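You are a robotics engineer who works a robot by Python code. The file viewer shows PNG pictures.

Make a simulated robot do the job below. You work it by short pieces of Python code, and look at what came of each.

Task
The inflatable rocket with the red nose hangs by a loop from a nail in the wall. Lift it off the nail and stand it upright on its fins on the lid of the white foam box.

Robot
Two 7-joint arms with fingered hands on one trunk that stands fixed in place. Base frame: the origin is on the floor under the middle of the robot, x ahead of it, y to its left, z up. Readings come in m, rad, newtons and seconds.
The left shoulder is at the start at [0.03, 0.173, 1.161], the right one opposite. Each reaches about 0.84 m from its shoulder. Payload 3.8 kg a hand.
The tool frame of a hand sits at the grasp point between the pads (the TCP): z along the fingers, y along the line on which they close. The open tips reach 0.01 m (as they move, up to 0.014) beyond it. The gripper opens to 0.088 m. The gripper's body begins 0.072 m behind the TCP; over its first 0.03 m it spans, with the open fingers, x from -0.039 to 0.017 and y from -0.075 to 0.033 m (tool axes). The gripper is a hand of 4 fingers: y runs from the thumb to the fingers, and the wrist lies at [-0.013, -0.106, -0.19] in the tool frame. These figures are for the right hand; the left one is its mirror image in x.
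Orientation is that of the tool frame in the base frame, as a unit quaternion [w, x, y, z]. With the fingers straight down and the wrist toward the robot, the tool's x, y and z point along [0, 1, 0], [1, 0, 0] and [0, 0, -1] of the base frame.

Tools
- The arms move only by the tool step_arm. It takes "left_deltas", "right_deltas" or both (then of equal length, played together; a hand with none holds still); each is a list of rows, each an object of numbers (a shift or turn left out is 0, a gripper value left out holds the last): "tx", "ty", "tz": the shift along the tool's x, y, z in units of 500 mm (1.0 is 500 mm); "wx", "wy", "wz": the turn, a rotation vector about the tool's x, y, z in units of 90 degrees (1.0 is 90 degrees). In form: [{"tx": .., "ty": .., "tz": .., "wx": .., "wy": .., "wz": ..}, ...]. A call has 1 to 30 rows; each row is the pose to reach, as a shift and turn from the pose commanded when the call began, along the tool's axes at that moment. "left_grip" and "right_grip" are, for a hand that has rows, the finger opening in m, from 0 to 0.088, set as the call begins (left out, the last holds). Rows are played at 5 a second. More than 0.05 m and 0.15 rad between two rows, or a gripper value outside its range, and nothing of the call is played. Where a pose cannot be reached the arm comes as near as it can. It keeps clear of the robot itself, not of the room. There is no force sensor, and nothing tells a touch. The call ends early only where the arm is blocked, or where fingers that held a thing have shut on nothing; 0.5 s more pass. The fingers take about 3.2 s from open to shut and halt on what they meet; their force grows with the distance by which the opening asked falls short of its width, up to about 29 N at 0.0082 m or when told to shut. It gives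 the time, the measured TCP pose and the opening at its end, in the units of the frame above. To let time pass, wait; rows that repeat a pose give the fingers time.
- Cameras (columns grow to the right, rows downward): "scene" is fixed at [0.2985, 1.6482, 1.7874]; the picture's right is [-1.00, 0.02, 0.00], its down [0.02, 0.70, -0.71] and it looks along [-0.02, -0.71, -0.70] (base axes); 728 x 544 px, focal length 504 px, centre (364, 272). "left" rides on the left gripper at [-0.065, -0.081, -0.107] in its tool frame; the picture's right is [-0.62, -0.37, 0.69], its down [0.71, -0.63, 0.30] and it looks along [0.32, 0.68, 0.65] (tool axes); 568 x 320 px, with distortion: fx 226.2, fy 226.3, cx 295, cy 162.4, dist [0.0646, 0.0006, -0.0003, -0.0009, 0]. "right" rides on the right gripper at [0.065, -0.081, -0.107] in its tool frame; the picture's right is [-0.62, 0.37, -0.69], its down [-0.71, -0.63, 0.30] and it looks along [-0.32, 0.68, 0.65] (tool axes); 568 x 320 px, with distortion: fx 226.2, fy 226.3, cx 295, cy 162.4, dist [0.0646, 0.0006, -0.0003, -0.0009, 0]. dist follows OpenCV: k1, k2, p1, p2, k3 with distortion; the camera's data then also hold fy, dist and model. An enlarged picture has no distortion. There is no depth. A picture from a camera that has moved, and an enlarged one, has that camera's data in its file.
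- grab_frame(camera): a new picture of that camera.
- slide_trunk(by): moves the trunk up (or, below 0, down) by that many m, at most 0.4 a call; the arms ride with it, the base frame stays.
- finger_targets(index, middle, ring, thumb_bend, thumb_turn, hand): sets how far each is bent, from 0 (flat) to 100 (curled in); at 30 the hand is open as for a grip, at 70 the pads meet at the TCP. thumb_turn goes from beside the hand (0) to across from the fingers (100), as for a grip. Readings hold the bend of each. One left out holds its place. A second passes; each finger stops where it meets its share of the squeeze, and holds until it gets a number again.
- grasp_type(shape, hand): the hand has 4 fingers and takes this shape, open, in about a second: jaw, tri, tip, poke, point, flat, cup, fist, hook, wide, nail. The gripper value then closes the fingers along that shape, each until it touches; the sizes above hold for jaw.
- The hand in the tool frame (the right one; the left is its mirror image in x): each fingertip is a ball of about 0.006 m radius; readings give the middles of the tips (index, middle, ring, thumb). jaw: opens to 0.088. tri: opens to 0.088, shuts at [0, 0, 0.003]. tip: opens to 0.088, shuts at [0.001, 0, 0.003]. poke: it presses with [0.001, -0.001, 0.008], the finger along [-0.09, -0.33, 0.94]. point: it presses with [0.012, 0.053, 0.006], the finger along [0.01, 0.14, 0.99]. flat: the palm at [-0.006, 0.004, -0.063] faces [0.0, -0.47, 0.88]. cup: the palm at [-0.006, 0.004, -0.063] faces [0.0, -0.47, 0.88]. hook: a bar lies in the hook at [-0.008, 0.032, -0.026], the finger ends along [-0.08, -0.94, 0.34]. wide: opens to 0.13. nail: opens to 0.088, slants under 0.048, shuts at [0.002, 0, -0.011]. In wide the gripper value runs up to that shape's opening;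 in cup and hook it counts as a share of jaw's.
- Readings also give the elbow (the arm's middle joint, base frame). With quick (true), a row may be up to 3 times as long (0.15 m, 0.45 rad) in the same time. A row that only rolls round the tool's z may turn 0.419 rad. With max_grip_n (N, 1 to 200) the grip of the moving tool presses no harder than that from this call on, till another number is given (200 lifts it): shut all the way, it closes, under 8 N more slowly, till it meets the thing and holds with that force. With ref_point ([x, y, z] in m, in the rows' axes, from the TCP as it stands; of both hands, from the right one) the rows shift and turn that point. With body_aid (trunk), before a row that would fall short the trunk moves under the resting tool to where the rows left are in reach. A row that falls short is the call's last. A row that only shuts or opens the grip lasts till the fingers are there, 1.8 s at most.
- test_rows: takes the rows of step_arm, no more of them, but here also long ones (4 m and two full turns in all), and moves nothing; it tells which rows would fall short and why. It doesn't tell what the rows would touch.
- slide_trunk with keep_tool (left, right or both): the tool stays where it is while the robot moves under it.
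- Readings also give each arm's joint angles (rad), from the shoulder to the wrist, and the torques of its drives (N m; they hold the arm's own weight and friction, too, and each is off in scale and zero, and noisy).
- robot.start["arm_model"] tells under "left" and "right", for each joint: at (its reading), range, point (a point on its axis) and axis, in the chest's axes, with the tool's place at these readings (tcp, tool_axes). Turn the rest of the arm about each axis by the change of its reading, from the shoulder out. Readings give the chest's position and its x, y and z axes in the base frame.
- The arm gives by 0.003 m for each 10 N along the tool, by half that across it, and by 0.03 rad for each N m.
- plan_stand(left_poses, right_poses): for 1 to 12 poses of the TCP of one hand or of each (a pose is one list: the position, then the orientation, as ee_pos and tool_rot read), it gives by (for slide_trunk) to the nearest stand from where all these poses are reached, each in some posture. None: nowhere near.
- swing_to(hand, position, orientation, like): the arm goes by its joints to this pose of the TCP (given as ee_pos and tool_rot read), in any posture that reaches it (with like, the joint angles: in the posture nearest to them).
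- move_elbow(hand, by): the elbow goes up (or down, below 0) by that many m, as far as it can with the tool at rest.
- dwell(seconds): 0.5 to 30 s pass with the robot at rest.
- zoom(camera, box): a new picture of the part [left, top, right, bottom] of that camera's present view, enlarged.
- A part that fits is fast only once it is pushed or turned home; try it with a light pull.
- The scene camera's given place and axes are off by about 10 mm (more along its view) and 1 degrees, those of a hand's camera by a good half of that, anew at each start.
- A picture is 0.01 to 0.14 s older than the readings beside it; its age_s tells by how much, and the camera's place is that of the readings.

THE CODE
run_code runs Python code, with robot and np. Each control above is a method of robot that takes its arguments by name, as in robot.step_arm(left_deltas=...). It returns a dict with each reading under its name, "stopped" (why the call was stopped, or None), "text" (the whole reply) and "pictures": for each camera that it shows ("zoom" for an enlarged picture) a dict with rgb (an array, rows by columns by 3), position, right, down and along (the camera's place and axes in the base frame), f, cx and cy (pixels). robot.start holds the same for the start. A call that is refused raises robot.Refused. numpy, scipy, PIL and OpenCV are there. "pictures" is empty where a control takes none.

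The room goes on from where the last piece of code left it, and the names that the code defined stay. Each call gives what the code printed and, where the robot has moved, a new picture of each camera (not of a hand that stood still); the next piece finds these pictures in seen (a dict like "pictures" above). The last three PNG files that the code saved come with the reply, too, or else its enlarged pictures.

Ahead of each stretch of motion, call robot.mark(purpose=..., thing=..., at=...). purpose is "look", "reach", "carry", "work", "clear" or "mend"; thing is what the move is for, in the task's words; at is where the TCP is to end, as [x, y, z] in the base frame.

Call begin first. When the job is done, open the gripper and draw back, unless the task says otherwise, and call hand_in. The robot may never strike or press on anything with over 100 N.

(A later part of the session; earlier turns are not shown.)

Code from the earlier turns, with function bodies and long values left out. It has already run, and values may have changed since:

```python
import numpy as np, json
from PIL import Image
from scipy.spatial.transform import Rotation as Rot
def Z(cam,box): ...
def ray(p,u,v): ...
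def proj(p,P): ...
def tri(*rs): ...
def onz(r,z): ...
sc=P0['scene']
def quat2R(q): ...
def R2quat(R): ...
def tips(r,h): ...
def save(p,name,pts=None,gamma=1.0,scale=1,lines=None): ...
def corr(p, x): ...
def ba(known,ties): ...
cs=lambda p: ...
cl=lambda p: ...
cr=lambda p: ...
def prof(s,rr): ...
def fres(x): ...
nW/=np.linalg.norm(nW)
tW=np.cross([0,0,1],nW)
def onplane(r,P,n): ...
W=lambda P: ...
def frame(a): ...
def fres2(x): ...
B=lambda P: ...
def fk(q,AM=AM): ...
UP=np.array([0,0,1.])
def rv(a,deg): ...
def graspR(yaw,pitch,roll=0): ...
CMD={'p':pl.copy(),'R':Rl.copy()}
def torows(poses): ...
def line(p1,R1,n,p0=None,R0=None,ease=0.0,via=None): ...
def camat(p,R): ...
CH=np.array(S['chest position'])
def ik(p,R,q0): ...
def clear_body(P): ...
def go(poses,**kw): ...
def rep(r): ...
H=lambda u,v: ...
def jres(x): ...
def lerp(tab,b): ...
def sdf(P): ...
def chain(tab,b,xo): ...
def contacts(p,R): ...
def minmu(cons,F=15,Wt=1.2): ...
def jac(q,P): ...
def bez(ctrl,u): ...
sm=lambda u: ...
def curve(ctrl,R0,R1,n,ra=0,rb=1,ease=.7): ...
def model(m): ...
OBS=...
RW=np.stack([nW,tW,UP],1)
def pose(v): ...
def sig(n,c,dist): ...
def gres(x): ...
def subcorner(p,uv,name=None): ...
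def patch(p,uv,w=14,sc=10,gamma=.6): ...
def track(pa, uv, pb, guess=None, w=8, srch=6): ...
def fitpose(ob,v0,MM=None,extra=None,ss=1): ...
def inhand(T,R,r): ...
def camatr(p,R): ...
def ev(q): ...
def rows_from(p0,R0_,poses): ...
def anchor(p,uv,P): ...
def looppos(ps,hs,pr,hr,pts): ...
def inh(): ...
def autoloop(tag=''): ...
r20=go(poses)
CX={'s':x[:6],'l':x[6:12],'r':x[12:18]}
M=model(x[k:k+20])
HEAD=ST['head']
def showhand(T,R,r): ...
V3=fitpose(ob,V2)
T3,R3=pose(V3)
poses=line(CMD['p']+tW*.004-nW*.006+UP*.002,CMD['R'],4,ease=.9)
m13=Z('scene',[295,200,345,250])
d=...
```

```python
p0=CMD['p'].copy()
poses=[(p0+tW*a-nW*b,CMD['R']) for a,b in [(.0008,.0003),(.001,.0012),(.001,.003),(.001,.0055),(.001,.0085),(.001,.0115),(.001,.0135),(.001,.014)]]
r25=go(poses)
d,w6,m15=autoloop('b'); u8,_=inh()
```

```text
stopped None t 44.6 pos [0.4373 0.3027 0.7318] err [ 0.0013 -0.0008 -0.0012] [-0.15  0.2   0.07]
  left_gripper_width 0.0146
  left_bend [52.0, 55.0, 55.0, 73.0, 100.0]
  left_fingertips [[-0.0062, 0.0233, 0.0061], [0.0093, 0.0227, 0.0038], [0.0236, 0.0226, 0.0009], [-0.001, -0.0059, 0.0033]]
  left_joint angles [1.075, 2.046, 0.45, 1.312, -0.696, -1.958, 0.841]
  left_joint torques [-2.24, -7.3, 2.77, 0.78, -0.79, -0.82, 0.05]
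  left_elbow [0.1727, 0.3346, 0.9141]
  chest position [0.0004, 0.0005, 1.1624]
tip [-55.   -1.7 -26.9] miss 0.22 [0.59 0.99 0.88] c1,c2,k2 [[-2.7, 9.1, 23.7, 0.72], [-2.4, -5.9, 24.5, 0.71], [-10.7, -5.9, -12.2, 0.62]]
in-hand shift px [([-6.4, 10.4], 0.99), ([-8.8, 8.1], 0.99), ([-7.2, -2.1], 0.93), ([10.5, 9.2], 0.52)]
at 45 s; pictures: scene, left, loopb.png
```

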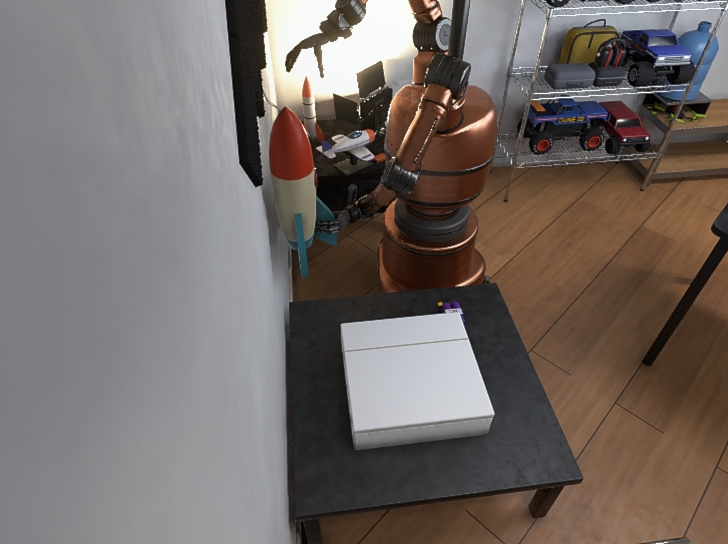

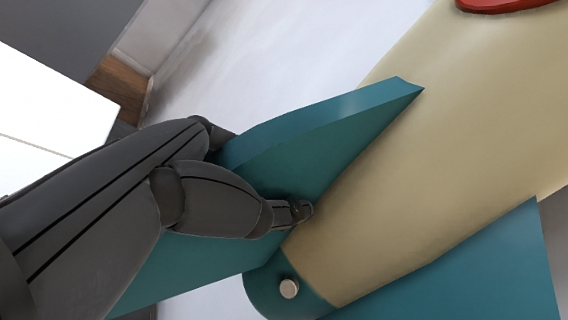

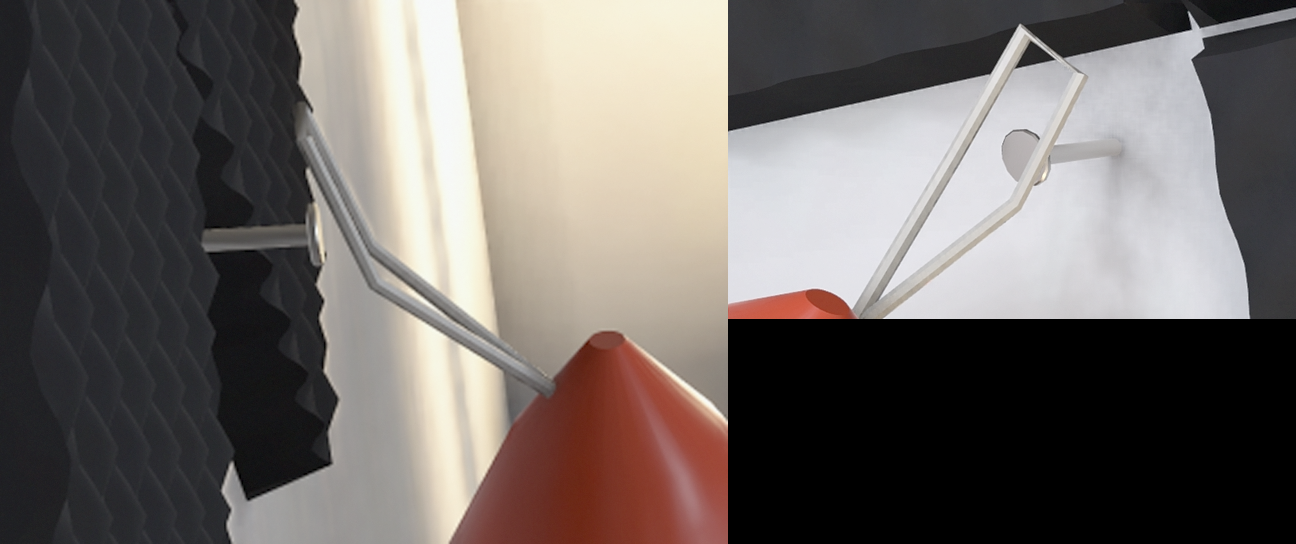

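```python
u14=Z('left',[60,40,568,320]); m18=Z('scene',[265,190,365,295]); w9=Z('right',[0,170,200,320])
dp=np.array(r25['left_ee_pos'])-np.array(r20['left_ee_pos'])
ob=[]
for n,c,p,uv in OBS[2]:
    if n=='tip': continue
    pb={'l':u14,'s':m18,'r':w9}[c]; q,s=track(p,uv,pb,proj(corr(pb,CX[c]),T3+dp+R3@M[n])[0],w=9 if n not in('valve','port') else 14,srch=10); print(n,c,q.round(1),round(s,2))
    if s>.75 and 5<q[1]<pb['rgb'].shape[0]-5: ob.append((n,c,pb,q))
ob+=[('tip','s',m15,(608,340)),('tip','r',w6,(824-728,302))]
V4=fitpose(ob,V3); T4,R4=pose(V4); showhand(T4,R4,r25); ob4=ob
# rocket relative to the commanded hand pose
tH=CMD['R'].T@(T4-CMD['p']); RH=CMD['R'].T@R4
ZL=.453; FOOT=.523
def handfor(T,R): Rh=R@RH.T; return T-Rh@tH,Rh
KP=np.array([M[k_] for k_ in ['c1','c2','lfB','rfB','ffL']]+[[.067,0,-.2]])
for turn in (40,48):
    Rt=rv(UP,turn)@RW; Tt=np.array([.145,.69,ZL+FOOT]); pT,RT=handfor(Tt,Rt); pU=pT+UP*.185
    p0=CMD['p']; carry=curve([p0,p0-nW*.05+tW*.02+UP*.01,np.array([.30,.54,.75]),pU],CMD['R'],RT,30,.15,1,ease=1)
    print(turn,pT,pU,robot.test_rows(left_deltas=torows(carry))['text'].split('\n')[0])
    print([round(float(((p+(tH+KP@RH.T)@R.T)@nW).max()-HEAD@nW),3) for p,R in carry[::2]])
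    qq=np.array(r25['left_joint angles'])
    for p,R in carry[2::3]+[(pT+UP*.16,RT),(pT+UP*.16-Rt[:,0]*.09,RT)]:
        qq=ik(p,R,qq); aa,b,pts=fk(qq); print(p.round(3),qq.round(2),(aa+CH-p).round(3),(pts[3]+CH).round(2),(pts[5]+CH).round(3))
```

```text
left [60, 40, 568, 320] 264.4 265.0 140.1 (319, 568, 3)
scene [265, 190, 365, 295] 2609.8 617.9 424.8 (544, 728, 3)
right [0, 170, 200, 320] 499.6 622.0 -15.7 (319, 568, 3)
ftL l [380.6  40.8] 0.99
ftR l [413.2  55.2] 0.99
valve l [256.7 284.9] 0.95
rtF l [529.3 174.6] 0.89
ltB s [255.6 121.8] 0.99
ltF s [292.1 118.1] 0.99
lfB s [301.2 451.2] 0.2
lfF s [330.  449.2] 0.95
ffL s [472.5 287. ] 0.88
ftL r [118.1 225.5] 0.99
ftR r [151.2 242.1] 0.99
port r [137.7 202.7] 0.95
rfF r [340.3 315.3] 0.5
lfF r [ 42.4 172.8] 0.15
valve r [189.7 292.3] 0.67
cost 19.4 T [0.5    0.3262 1.145 ] rot(n,t,up) [-0.22 -0.56  3.94] sd [0.0006 0.0008 0.0003] [0.15 0.11 0.36]
rot in hand (tool xyz) [-0.36  8.25 -3.85]
0.4 [-0.0181  0.0217 -0.0471] [-0.0195  0.0003 -0.0469]
0.425 [ 0.0056  0.02   -0.0577] [ 0.0042 -0.0014 -0.0574]
0.445 [ 0.0252  0.0186 -0.0615] [ 0.0238 -0.0027 -0.0613]
0.46 [ 0.0401  0.0176 -0.0632] [ 0.0387 -0.0037 -0.0629]
tips in body [[-0.0646  0.0125 -0.404 ]
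 [-0.0646  0.013  -0.4197]
 [-0.0655  0.0139 -0.4342]
 [-0.0667 -0.0162 -0.4115]]
40 [0.1026 0.6323 0.5647] [0.1026 0.6323 0.7497] every row is in reach
[0.013, 0.009, 0.002, -0.008, -0.023, -0.041, -0.063, -0.09, -0.119, -0.144, -0.172, -0.202, -0.229, -0.251, -0.263]
[0.432 0.305 0.734] [ 1.09  2.04  0.44  1.32 -0.7  -1.97  0.85] [ 0. -0. -0.] [0.17 0.33 0.92] [0.267 0.171 0.685]
[0.419 0.314 0.736] [ 1.12  2.02  0.42  1.37 -0.71 -1.99  0.85] [ 0. -0. -0.] [0.16 0.34 0.92] [0.255 0.179 0.687]
[0.397 0.339 0.739] [ 1.2   1.99  0.41  1.42 -0.74 -2.01  0.85] [ 0.  0. -0.] [0.15 0.36 0.92] [0.24  0.196 0.69 ]
[0.366 0.381 0.742] [ 1.32  1.95  0.41  1.47 -0.77 -2.01  0.86] [ 0.  0. -0.] [0.12 0.38 0.93] [0.22  0.227 0.694]
[0.324 0.439 0.745] [ 1.44  1.88  0.4   1.5  -0.74 -2.    0.91] [ 0. -0. -0.] [0.08 0.4  0.94] [0.194 0.27  0.697]
[0.272 0.501 0.747] [ 1.56  1.81  0.4   1.49 -0.71 -1.97  0.99] [ 0. -0. -0.] [0.05 0.42 0.96] [0.162 0.32  0.699]
[0.215 0.558 0.749] [ 1.67  1.76  0.41  1.47 -0.68 -1.92  1.07] [ 0. -0.  0.] [0.01 0.43 0.97] [0.125 0.366 0.701]
[0.161 0.6   0.75 ] [ 1.77  1.72  0.41  1.42 -0.64 -1.86  1.15] [ 0. -0.  0.] [-0.02  0.44  0.98] [0.088 0.4   0.702]
[0.119 0.624 0.75 ] [ 1.83  1.71  0.41  1.38 -0.62 -1.83  1.2 ] [ 0. -0.  0.] [-0.04  0.44  0.99] [0.06  0.42  0.702]
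[0.103 0.632 0.75 ] [ 1.85  1.7   0.41  1.37 -0.62 -1.81  1.22] [ 0. -0.  0.] [-0.04  0.44  0.99] [0.048 0.427 0.702]
[0.103 0.632 0.725] [ 1.83  1.78  0.41  1.23 -0.62 -1.77  1.26] [-0. -0.  0.] [-0.04  0.42  0.96] [0.048 0.427 0.677]
[0.04  0.567 0.725] [ 1.96  1.79  0.29  1.39 -0.71 -1.94  1.28] [ 0.  0. -0.] [-0.08  0.41  0.97] [-0.014  0.362  0.677]
48 [0.1111 0.627  0.5647] [0.1111 0.627  0.7497] every row is in reach
[0.013, 0.009, 0.002, -0.009, -0.023, -0.041, -0.064, -0.092, -0.111, -0.134, -0.161, -0.189, -0.216, -0.237, -0.249]
[0.432 0.305 0.734] [ 1.09  2.04  0.44  1.32 -0.7  -1.97  0.85] [ 0. -0. -0.] [0.17 0.33 0.92] [0.267 0.171 0.685]
[0.419 0.314 0.736] [ 1.12  2.02  0.42  1.37 -0.71 -1.99  0.85] [ 0. -0. -0.] [0.16 0.34 0.92] [0.255 0.179 0.687]
[0.397 0.338 0.739] [ 1.2   2.    0.42  1.41 -0.74 -2.01  0.84] [ 0.  0. -0.] [0.14 0.36 0.92] [0.241 0.194 0.69 ]
[0.366 0.381 0.742] [ 1.33  1.97  0.44  1.46 -0.78 -2.01  0.83] [ 0.  0. -0.] [0.11 0.38 0.92] [0.225 0.222 0.694]
[0.325 0.438 0.745] [ 1.45  1.91  0.45  1.48 -0.75 -2.01  0.87] [ 0. -0. -0.] [0.08 0.4  0.93] [0.204 0.263 0.697]
[0.275 0.5   0.747] [ 1.57  1.85  0.47  1.48 -0.71 -1.98  0.93] [ 0. -0. -0.] [0.05 0.42 0.95] [0.179 0.311 0.699]
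[0.22  0.555 0.749] [ 1.68  1.81  0.49  1.46 -0.66 -1.94  0.99] [ 0. -0.  0.] [0.01 0.43 0.96] [0.149 0.355 0.701]
[0.167 0.596 0.75 ] [ 1.78  1.78  0.51  1.42 -0.62 -1.9   1.05] [ 0. -0.  0.] [-0.02  0.43  0.97] [0.119 0.389 0.702]
[0.127 0.619 0.75 ] [ 1.84  1.76  0.53  1.39 -0.59 -1.87  1.08] [ 0. -0.  0.] [-0.03  0.43  0.97] [0.095 0.409 0.702]
[0.111 0.627 0.75 ] [ 1.86  1.76  0.53  1.38 -0.58 -1.86  1.09] [ 0. -0.  0.] [-0.04  0.43  0.97] [0.086 0.416 0.702]
[0.111 0.627 0.725] [ 1.83  1.84  0.53  1.24 -0.58 -1.82  1.14] [-0. -0.  0.] [-0.03  0.41  0.95] [0.086 0.416 0.677]
[0.059 0.554 0.725] [ 1.96  1.85  0.4   1.43 -0.67 -2.01  1.15] [ 0.  0. -0.] [-0.07  0.4   0.95] [0.033 0.343 0.677]
at 45 s; pictures: scene, 214_zoom.png, 215_zoom.png, 216_zoom.png
```

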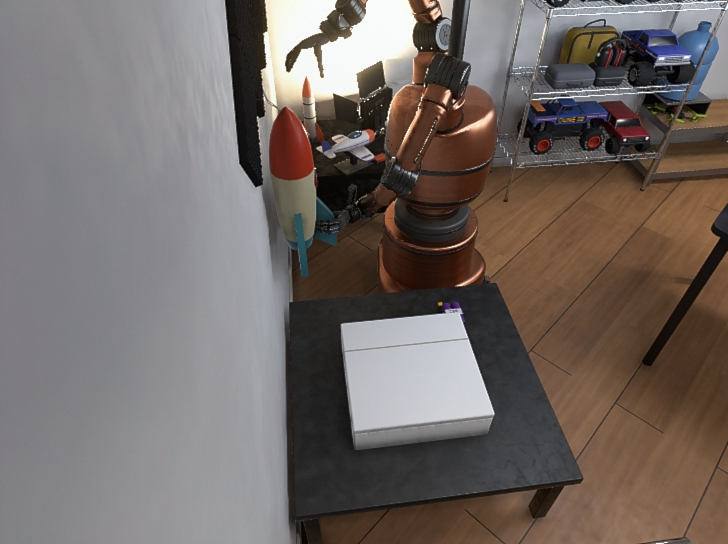

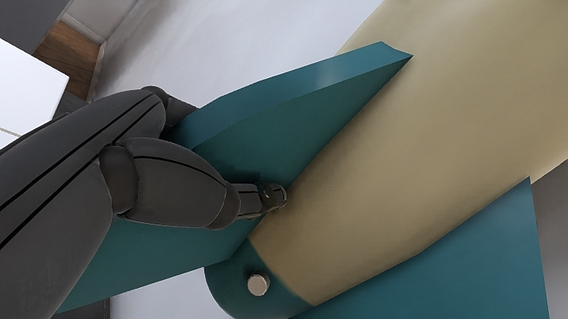

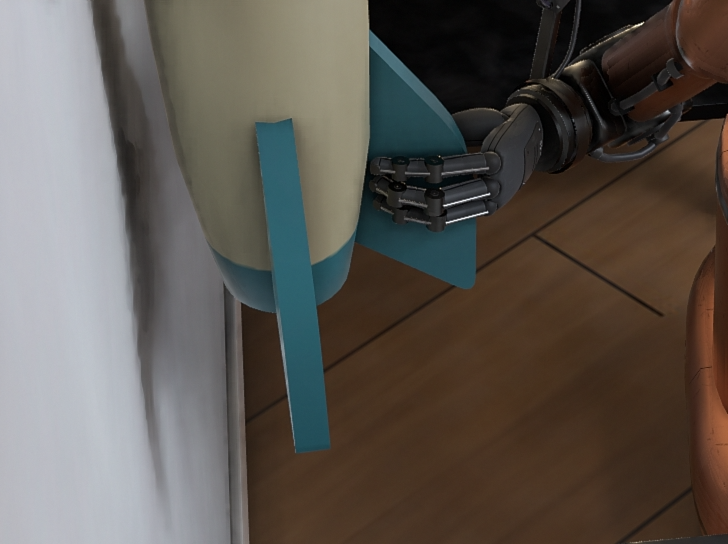

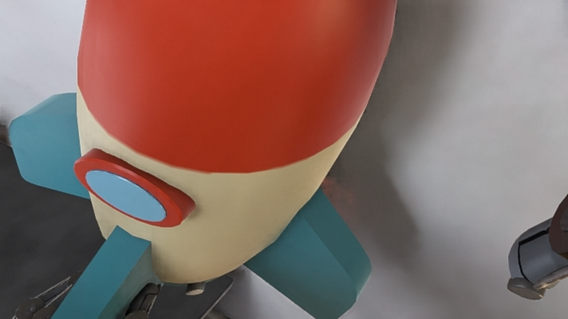

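```python
Rt=rv(UP,40)@RW; Tt=np.array([.145,.685,ZL+FOOT]); pT,RT=handfor(Tt,Rt); pU=pT+UP*.188
p0=CMD['p']; carry=curve([p0,p0-nW*.05+tW*.025+UP*.01,np.array([.31,.54,.75]),pU],CMD['R'],RT,30,.25,1,ease=1)
t=robot.test_rows(left_deltas=torows(carry))['text'].split('\n')[0]; print(t); assert t.startswith('every')
robot.mark(purpose='carry',thing='inflatable rocket',at=pT.tolist())
r26=go(carry); u8,_=inh()
```

```text
every row is in reach
stopped None t 51.2 pos [0.1036 0.6261 0.7516] err [ 0.001  -0.0012 -0.0011] [-0.14  0.39 -0.29]
  left_gripper_width 0.0146
  left_bend [52.0, 55.0, 55.0, 73.0, 100.0]
  left_fingertips [[-0.0062, 0.0233, 0.0061], [0.0093, 0.0227, 0.0038], [0.0236, 0.0226, 0.0009], [-0.001, -0.0059, 0.0033]]
  left_joint angles [1.911, 1.71, 0.466, 1.41, -0.7, -1.796, 1.154]
  left_joint torques [1.15, -11.81, 2.5, -0.15, -0.46, -1.1, -0.02]
  left_elbow [-0.0611, 0.4306, 0.9872]
  chest position [0.0003, 0.0006, 1.1621]
in-hand shift px [([-6.2, 10.8], 0.97), ([-9.2, 9.1], 0.9), ([-8.0, -2.1], 0.92), ([6.4, 11.8], 0.27)]
at 51 s; pictures: scene, left, 222_zoom.png
```

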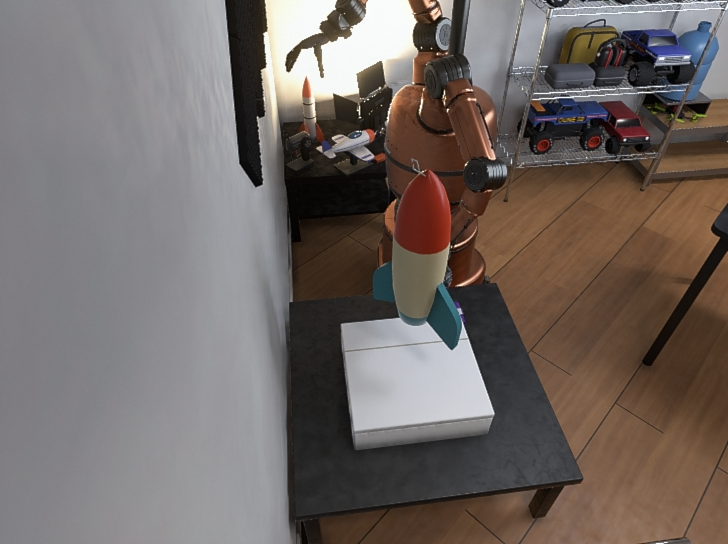

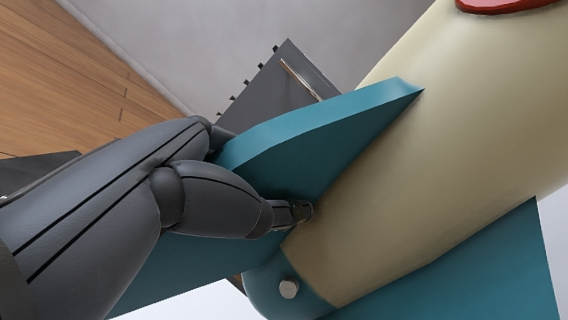

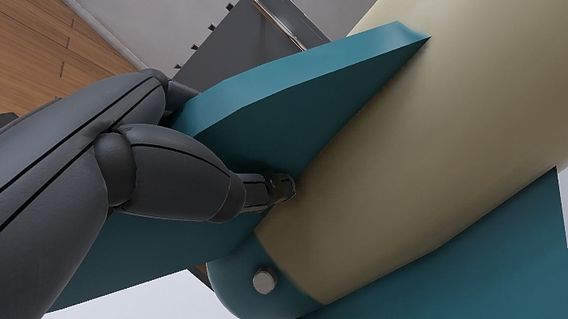

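```python
p_hi1=Z('scene',[365,255,480,355]); p_hi2=Z('scene',[400,150,455,200]); u_hi=Z('left',[60,40,568,320])
r27=robot.slide_trunk(by=-.16); CMD['p']=CMD['p']+UP*(r27['chest position'][2]-r26['chest position'][2]); rep(r27); print(r27['trunk travel left (down, up)']); u8,_=inh()
Tn=CMD['p']+CMD['R']@tH; Rn=CMD['R']@RH
print(proj(cs(sc),np.array([Tn+Rn@M[k_] for k_ in ['tip','lfB','rfB','ffL']])))
FB=[360,300,480,400]; TBX=[395,200,455,255]
p_lo1=Z('scene',FB); p_lo2=Z('scene',TBX); u_lo=Z('left',[60,40,568,320])
save(p_lo1,'lo1.png',proj(cs(p_lo1),np.array([Tn+Rn@M[k_] for k_ in ['ltB','ltF','lfB','lfF','rfB','rtB','ffL']])),.7,2)
save(p_lo2,'lo2.png',proj(cs(p_lo2),np.array([Tn+Rn@M[k_] for k_ in ['tip','c1','c2','k1','k2']])),.7,2)
save(p_hi1,'hi1.png',None,.7,2)
```

```text
scene [365, 255, 480, 355] 2740.3 45.8 92.5 (544, 728, 3)
scene [400, 150, 455, 200] 5480.5 -326.9 1327.4 (544, 728, 3)
left [60, 40, 568, 320] 264.4 265.0 140.1 (319, 568, 3)
stopped None t 53.7 pos [0.1022 0.6272 0.5927] err [-0.0004 -0.0001  0.0027] [-0.1   0.31 -0.26]
  left_gripper_width 0.0146
  left_bend [52.0, 55.0, 55.0, 73.0, 100.0]
  left_fingertips [[-0.0062, 0.0233, 0.0061], [0.0093, 0.0227, 0.0038], [0.0236, 0.0226, 0.0009], [-0.001, -0.0059, 0.0033]]
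  left_joint angles [1.922, 1.712, 0.478, 1.414, -0.714, -1.789, 1.145]
  left_joint torques [0.82, -11.05, 2.23, -0.62, -0.55, -0.98, 0.05]
  left_elbow [-0.0634, 0.43, 0.8239]
  chest position [0.0009, 0.0003, 0.9994]
[-0.007, 0.583]
in-hand shift px [([-6.2, 10.8], 0.97), ([-9.8, 9.6], 0.88), ([-8.0, -2.2], 0.93), ([4.5, 11.6], 0.49)]
[[422.2224 227.5519]
 [445.1858 384.116 ]
 [372.4999 332.2229]
 [435.5291 334.3238]]
scene [360, 300, 480, 400] 2740.3 59.4 -152.3 (544, 728, 3)
scene [395, 200, 455, 255] 4982.3 -239.3 712.1 (544, 728, 3)
left [60, 40, 568, 320] 264.4 265.0 140.1 (319, 568, 3)
at 54 s; pictures: scene, right, left, lo1.png, lo2.png, hi1.png
```

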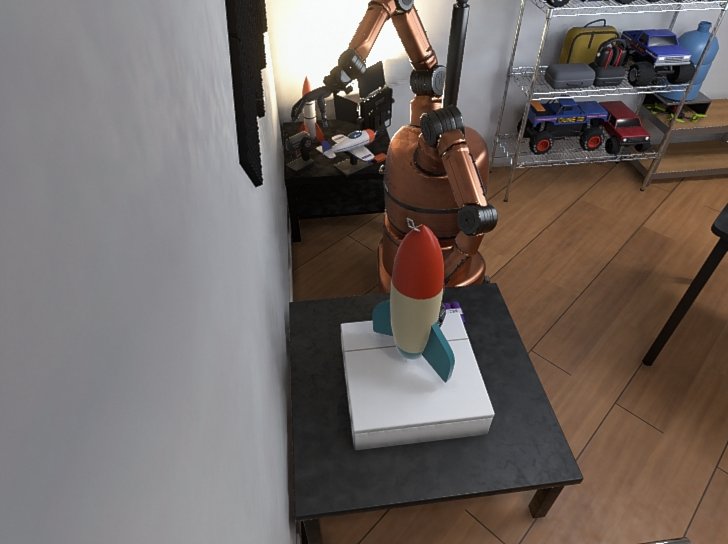

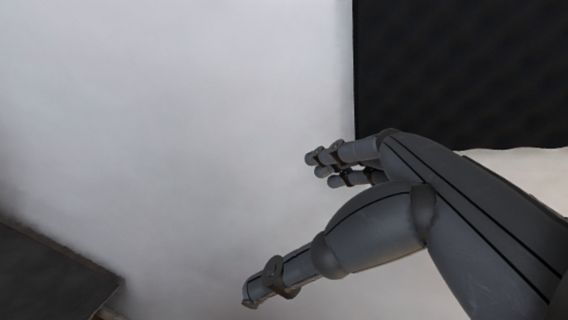

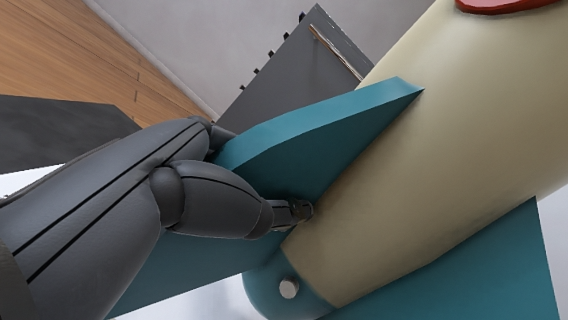

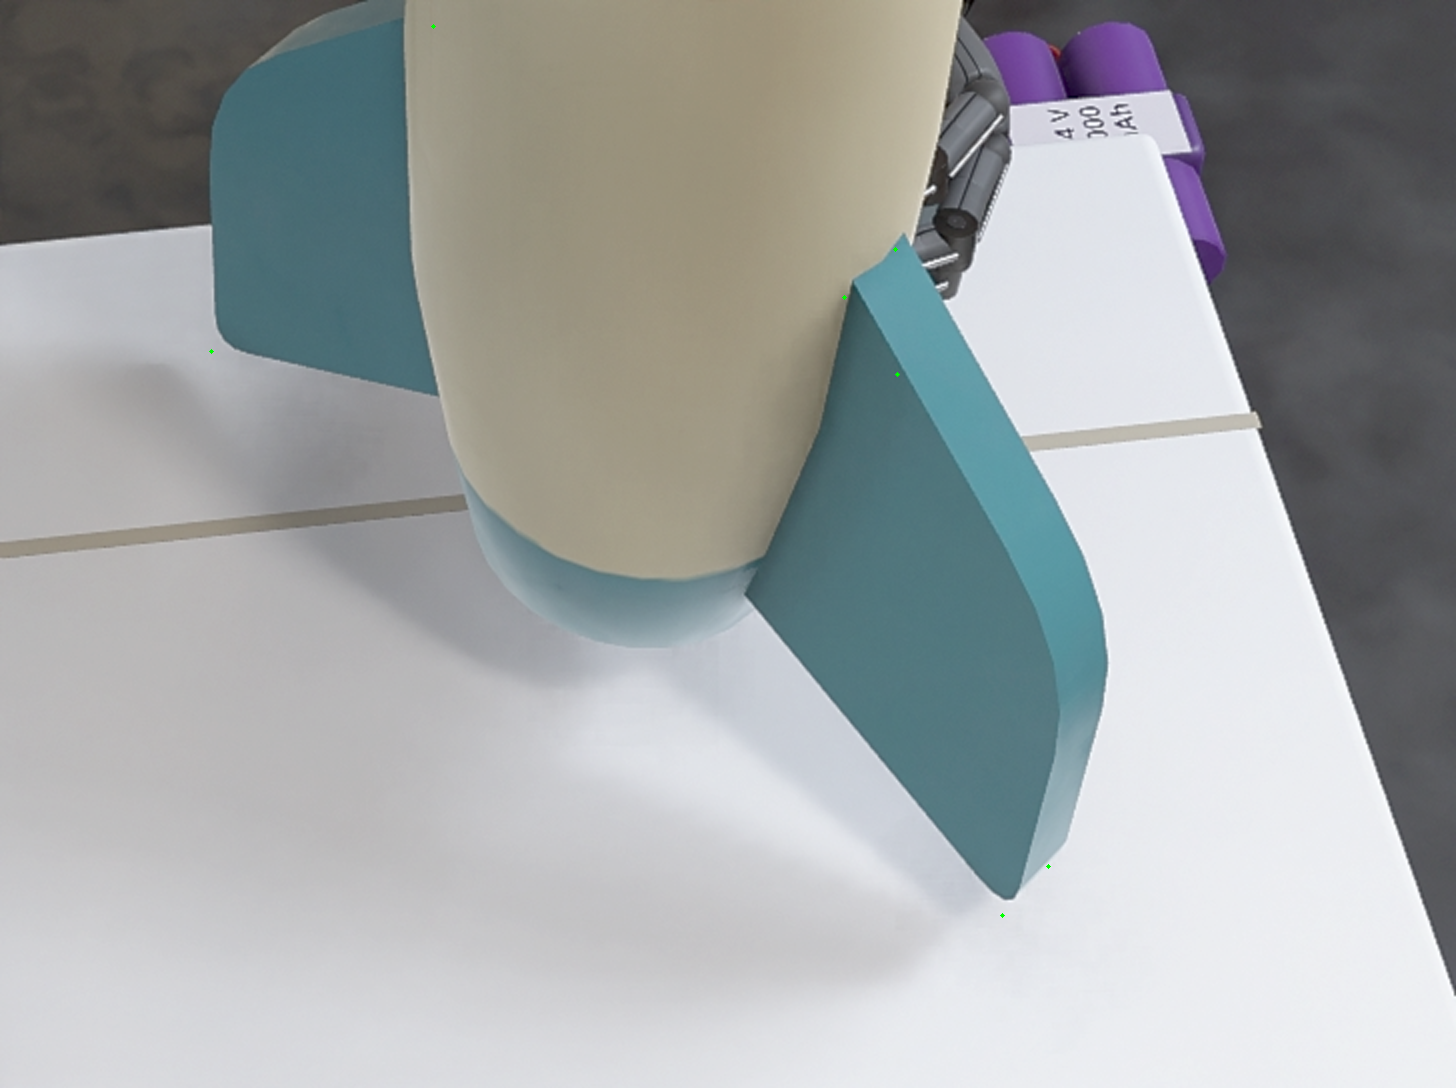

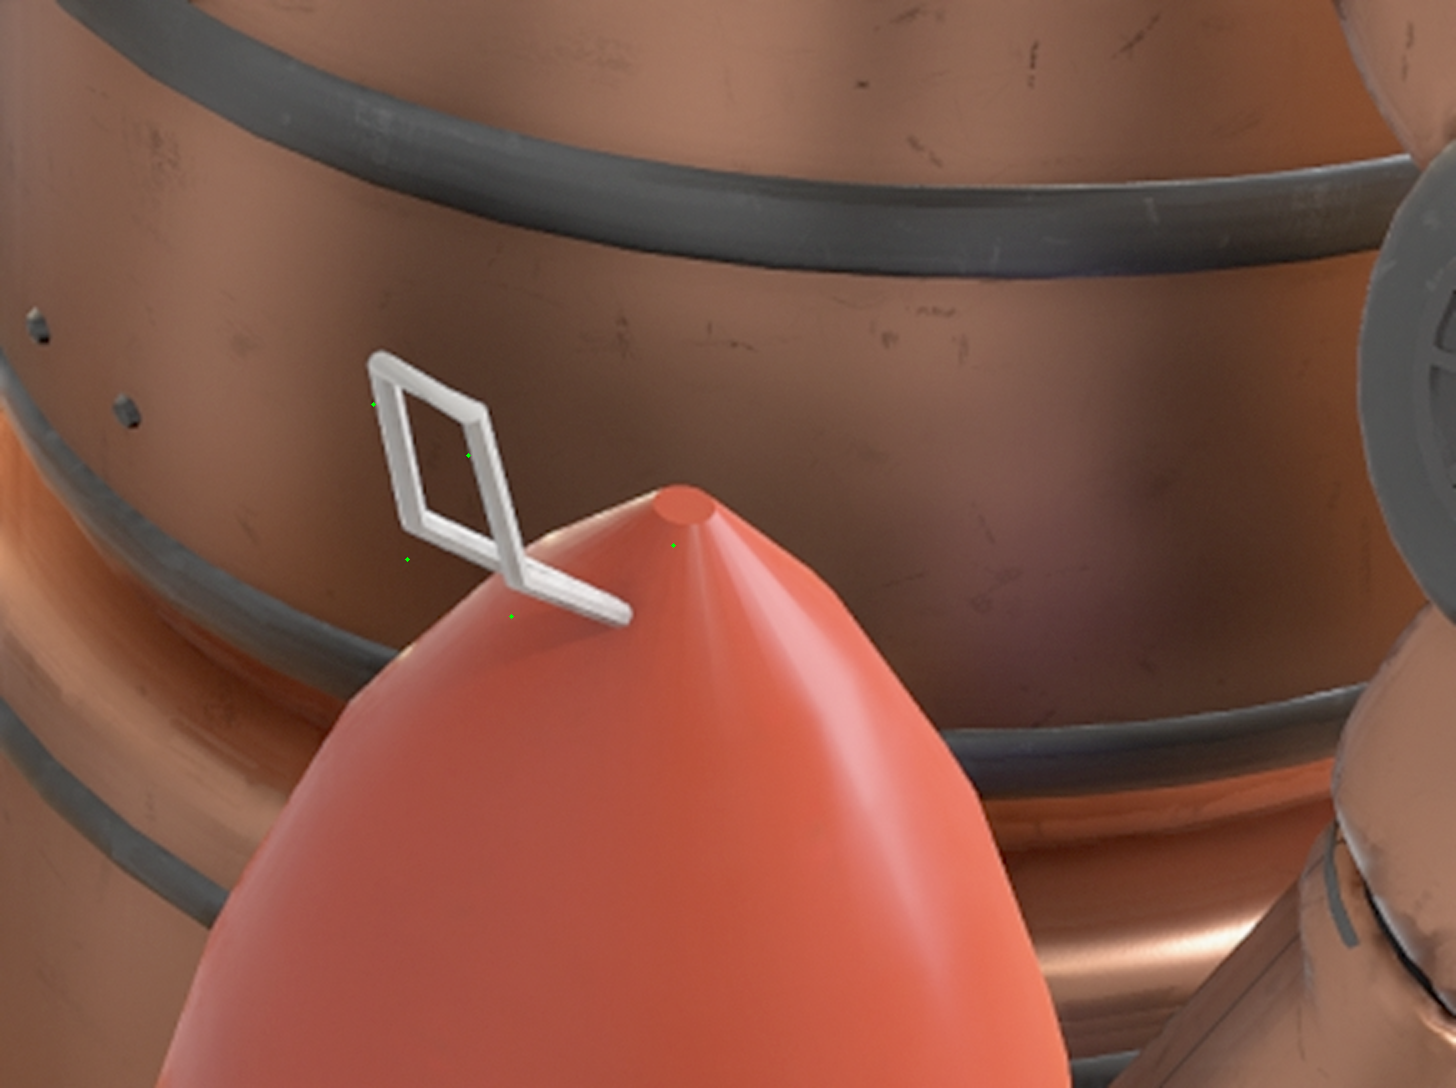

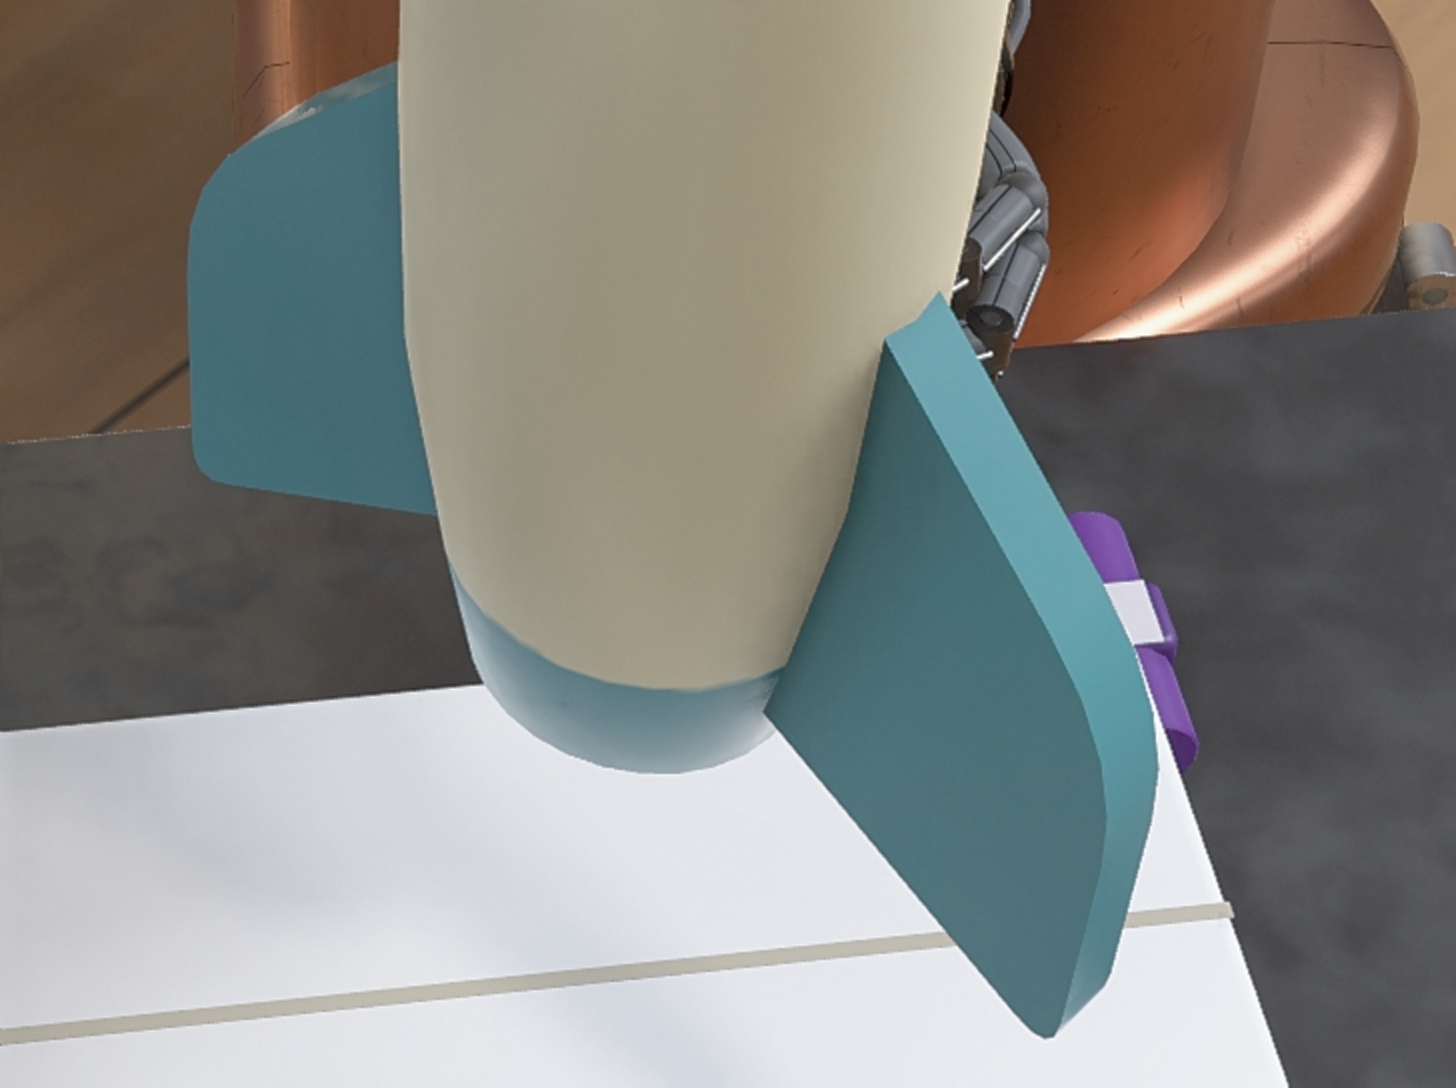

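```python
ob5=[('ltB','s',p_lo1,H(853,281)),('ltF','s',p_lo1,H(904,233)),('lfB','s',p_lo1,H(1013,898)),('lfF','s',p_lo1,H(1062,847)),('rfB','s',p_lo1,H(222,340)),
('tip','s',p_lo2,H(684,505)),('c2','s',p_lo2,H(382,366)),('c1','s',p_lo2,H(476,415)),('k2','s',p_lo2,H(414,520)),('k1','s',p_lo2,H(517,578))]
for n,c,p,uv in ob4:
    if c=='l':
        q,s=track(p,uv,u_lo,w=7 if n!='valve' else 14,srch=6); print(n,uv,q,s); ob5.append((n,c,u_lo,q))
V5=fitpose(ob5,np.r_[Tn,Rot.from_matrix(RW.T@Rn).as_rotvec()]); T5,R5=pose(V5); showhand(T5,R5,r27)
FEET=np.array([[-.119,0,-FOOT],[0,.143,-FOOT],[0,-.143,-FOOT]])
def state(T,R):
    print('back tilt',round(np.degrees(-R[2,0]),2),'left tilt',round(np.degrees(-R[2,1]),2),'feet F,L,R above lid mm',((T+FEET@R.T)[:,2]-ZL).round(4)*1000)
state(T5,R5); print(T5+FEET@R5.T)
Image.fromarray(np.hstack([patch(u_lo,uv) for n,c,p,uv in ob5 if c=='l'])).save('pp.png')
```

```text
ftL [380.6224  40.8399] [380.7474  41.2149] 0.9752394556999207
ftR [413.1733  55.2229] [412.1733  56.7229] 0.8792317509651184
valve [256.7292 284.8821] [255.8542 284.8821] 0.9098840951919556
rtF [529.321  174.5813] [528.946  174.9563] 0.934272050857544
cost 7.1 T [0.144  0.6812 1.0042] rot(n,t,up) [ 0.3   0.04 40.44] sd [0.0003 0.0007 0.0005] [0.09 0.07 0.23]
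rot in hand (tool xyz) [-1.14  8.14 -3.77]
0.4 [-0.0172  0.0192 -0.0489] [-0.0185 -0.0021 -0.0483]
0.425 [ 0.0065  0.0175 -0.0593] [ 0.0052 -0.0039 -0.0588]
0.445 [ 0.0262  0.0161 -0.0631] [ 0.0248 -0.0052 -0.0626]
0.46 [ 0.041   0.0151 -0.0647] [ 0.0397 -0.0062 -0.0642]
tips in body [[-0.063   0.0141 -0.4028]
 [-0.0631  0.0146 -0.4185]
 [-0.0639  0.0155 -0.433 ]
 [-0.0655 -0.0146 -0.4103]]
back tilt -0.07 left tilt -0.29 feet F,L,R above lid mm [28.  28.9 27.5]
[[0.061  0.5968 0.481 ]
 [0.0384 0.7814 0.4819]
 [0.2467 0.5855 0.4805]]
at 54 s; pictures: pp.png
```

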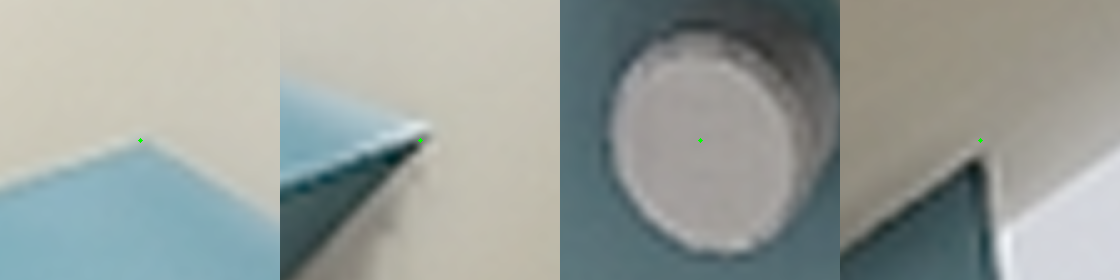

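```python
M5={}
for n,c,p,uv in ob5:
    o,d=ray(corr(p,CX[c]),*uv); P=T5+R5@M[n]; P=o+d*((P-o)@d); M5[n]=(P-T5)@R5
LAST={'V':V5.copy()}
def meas(dz=0,left=True):
    a=robot.zoom(camera='scene',box=FB)['pictures']['zoom']; b=robot.zoom(camera='scene',box=TBX)['pictures']['zoom']; u=robot.zoom(camera='left',box=[60,40,568,320])['pictures']['zoom']
    T,R=pose(LAST['V']); ob=[]; txt=[]
    for n,c,p,uv in ob5:
        if c=='l' and not left: continue
        pb=a if p is p_lo1 else b if p is p_lo2 else u
        q,s=track(p,uv,pb,proj(corr(pb,CX[c]),T+UP*dz+R@M5[n])[0],w=12 if n!='tip' else 20,srch=30 if p is p_lo2 else 12)
        txt.append('%s %.1f,%.1f(%.2f)'%(n,q[0]-uv[0],q[1]-uv[1],s))
        if s>.8: ob.append((n,c,pb,q))
    print(' | '.join(txt))
    V=fitpose(ob,LAST['V'],M5); LAST['V']=V; state(*pose(V)); save(a,'feet.png',None,.9,2); return V,a,b,u
Rn=rv(R5[:,1],.6)@rv(R5[:,0],-.3)@CMD['R']
poses=line(CMD['p']-UP*.023,Rn,9,ease=1)
t=robot.test_rows(left_deltas=torows(poses+[(poses[-1][0]-UP*.012,Rn)]))['text'].split('\n')[0]; print(t); assert t.startswith('every')
r28=go(poses); V6,*_=meas(-.024)
```

```text
every row is in reach
stopped None t 55.8 pos [0.1028 0.6265 0.5692] err [ 0.0002 -0.0008  0.0022] [-0.2   0.13  0.23]
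  left_gripper_width 0.0146
  left_bend [52.0, 55.0, 55.0, 73.0, 100.0]
  left_fingertips [[-0.0062, 0.0233, 0.0061], [0.0093, 0.0227, 0.0038], [0.0236, 0.0226, 0.0009], [-0.001, -0.0059, 0.0033]]
  left_joint angles [1.899, 1.777, 0.478, 1.309, -0.703, -1.756, 1.173]
  left_joint torques [1.06, -10.88, 2.24, -0.63, -0.47, -1.05, 0.03]
  left_elbow [-0.0537, 0.4197, 0.8072]
  chest position [0.001, 0.0004, 0.9992]
ltB -3.8,32.5(0.99) | ltF -3.9,28.8(0.85) | lfB -4.0,23.0(0.91) | lfF -3.9,22.2(0.99) | rfB -0.6,32.4(0.89) | tip -9.8,91.2(0.98) | c2 -7.7,101.7(0.99) | c1 -8.1,102.2(1.00) | k2 -7.9,96.8(0.98) | k1 -8.9,95.3(0.93) | ftL 0.1,0.0(1.00) | ftR -0.0,0.0(1.00) | valve -0.0,0.0(0.99) | rtF -0.2,0.0(1.00)
cost 14.4 T [0.1452 0.6872 0.9799] rot(n,t,up) [-0.19  0.59 41.06] sd [0.0003 0.0006 0.0005] [0.09 0.07 0.23]
back tilt 0.61 left tilt -0.03 feet F,L,R above lid mm [5.2 4.  3.9]
at 56 s; pictures: scene, left, feet.png
```

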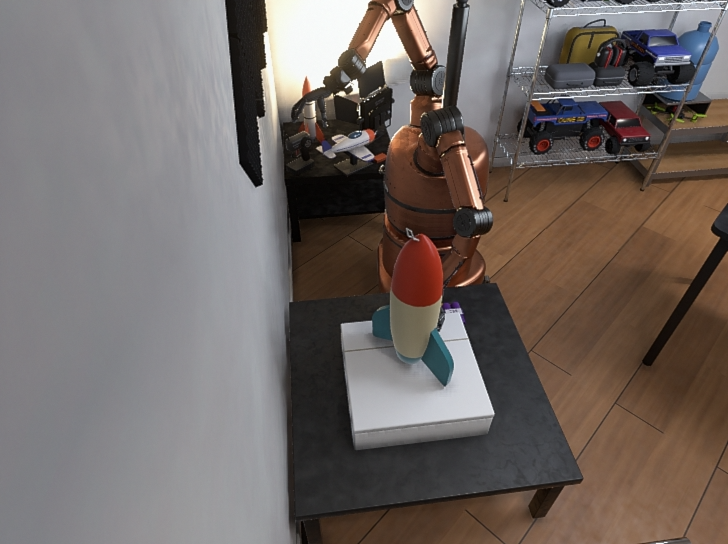

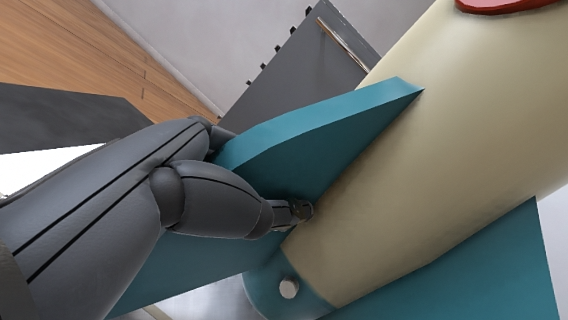

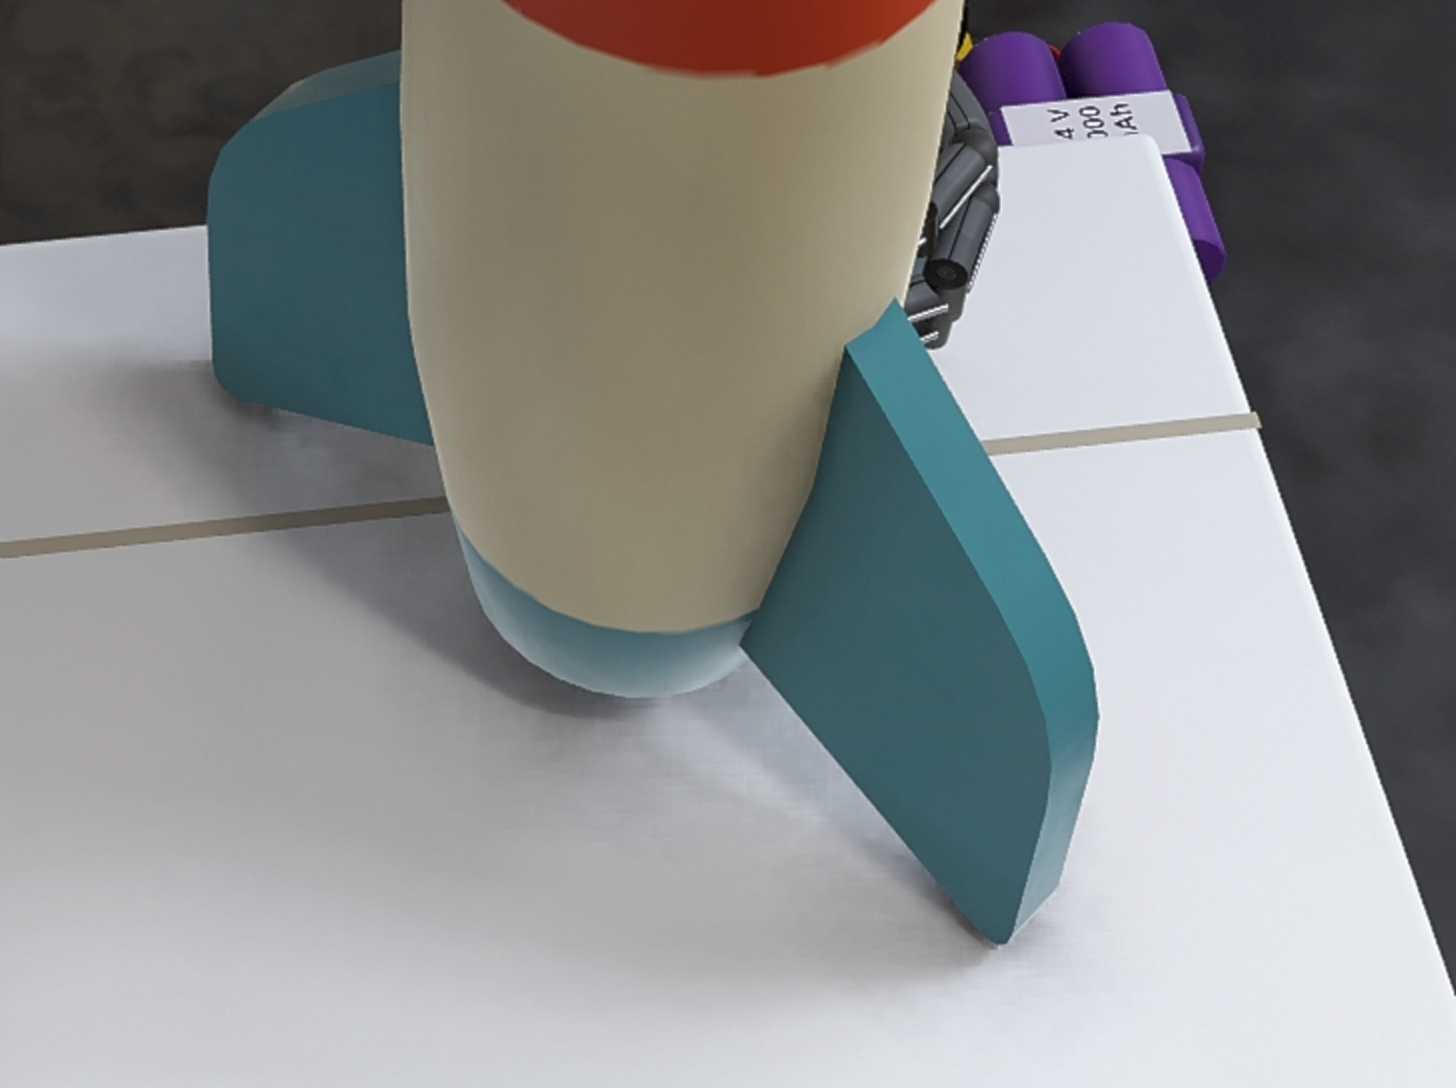

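```python
r29=go(line(CMD['p']-UP*.0055,CMD['R'],4,ease=.9)); V7,a7,b7,u7_=meas(-.004)
```

```text
stopped None t 56.9 pos [0.1013 0.6272 0.5637] err [-0.0013 -0.0001  0.0022] [-0.2   0.13  0.23]
  left_gripper_width 0.0146
  left_bend [52.0, 55.0, 55.0, 73.0, 100.0]
  left_fingertips [[-0.0062, 0.0233, 0.0061], [0.0093, 0.0227, 0.0038], [0.0236, 0.0226, 0.0009], [-0.001, -0.0059, 0.0033]]
  left_joint angles [1.894, 1.794, 0.476, 1.281, -0.703, -1.749, 1.183]
  left_joint torques [1.34, -10.95, 2.1, -0.4, -0.49, -1.16, -0.03]
  left_elbow [-0.0492, 0.4172, 0.803]
  chest position [0.0009, 0.0004, 0.9993]
ltB -4.2,37.8(0.99) | ltF -4.4,34.2(0.84) | lfB -4.1,27.2(0.93) | lfF -3.8,25.9(0.95) | rfB 1.4,37.9(0.89) | tip -11.5,105.0(0.98) | c2 -9.1,116.1(0.99) | c1 -9.7,116.4(0.99) | k2 -9.4,110.4(0.97) | k1 -10.3,109.3(0.93) | ftL 0.2,0.1(1.00) | ftR -0.0,0.1(1.00) | valve -0.0,-0.2(0.97) | rtF 0.1,0.2(1.00)
cost 22.3 T [0.1451 0.6873 0.9755] rot(n,t,up) [-0.16  0.69 40.8 ] sd [0.0003 0.0006 0.0005] [0.09 0.07 0.23]
back tilt 0.69 left tilt -0.09 feet F,L,R above lid mm [ 1.  -0.2 -0.6]
at 57 s; pictures: scene, left, feet.png
```

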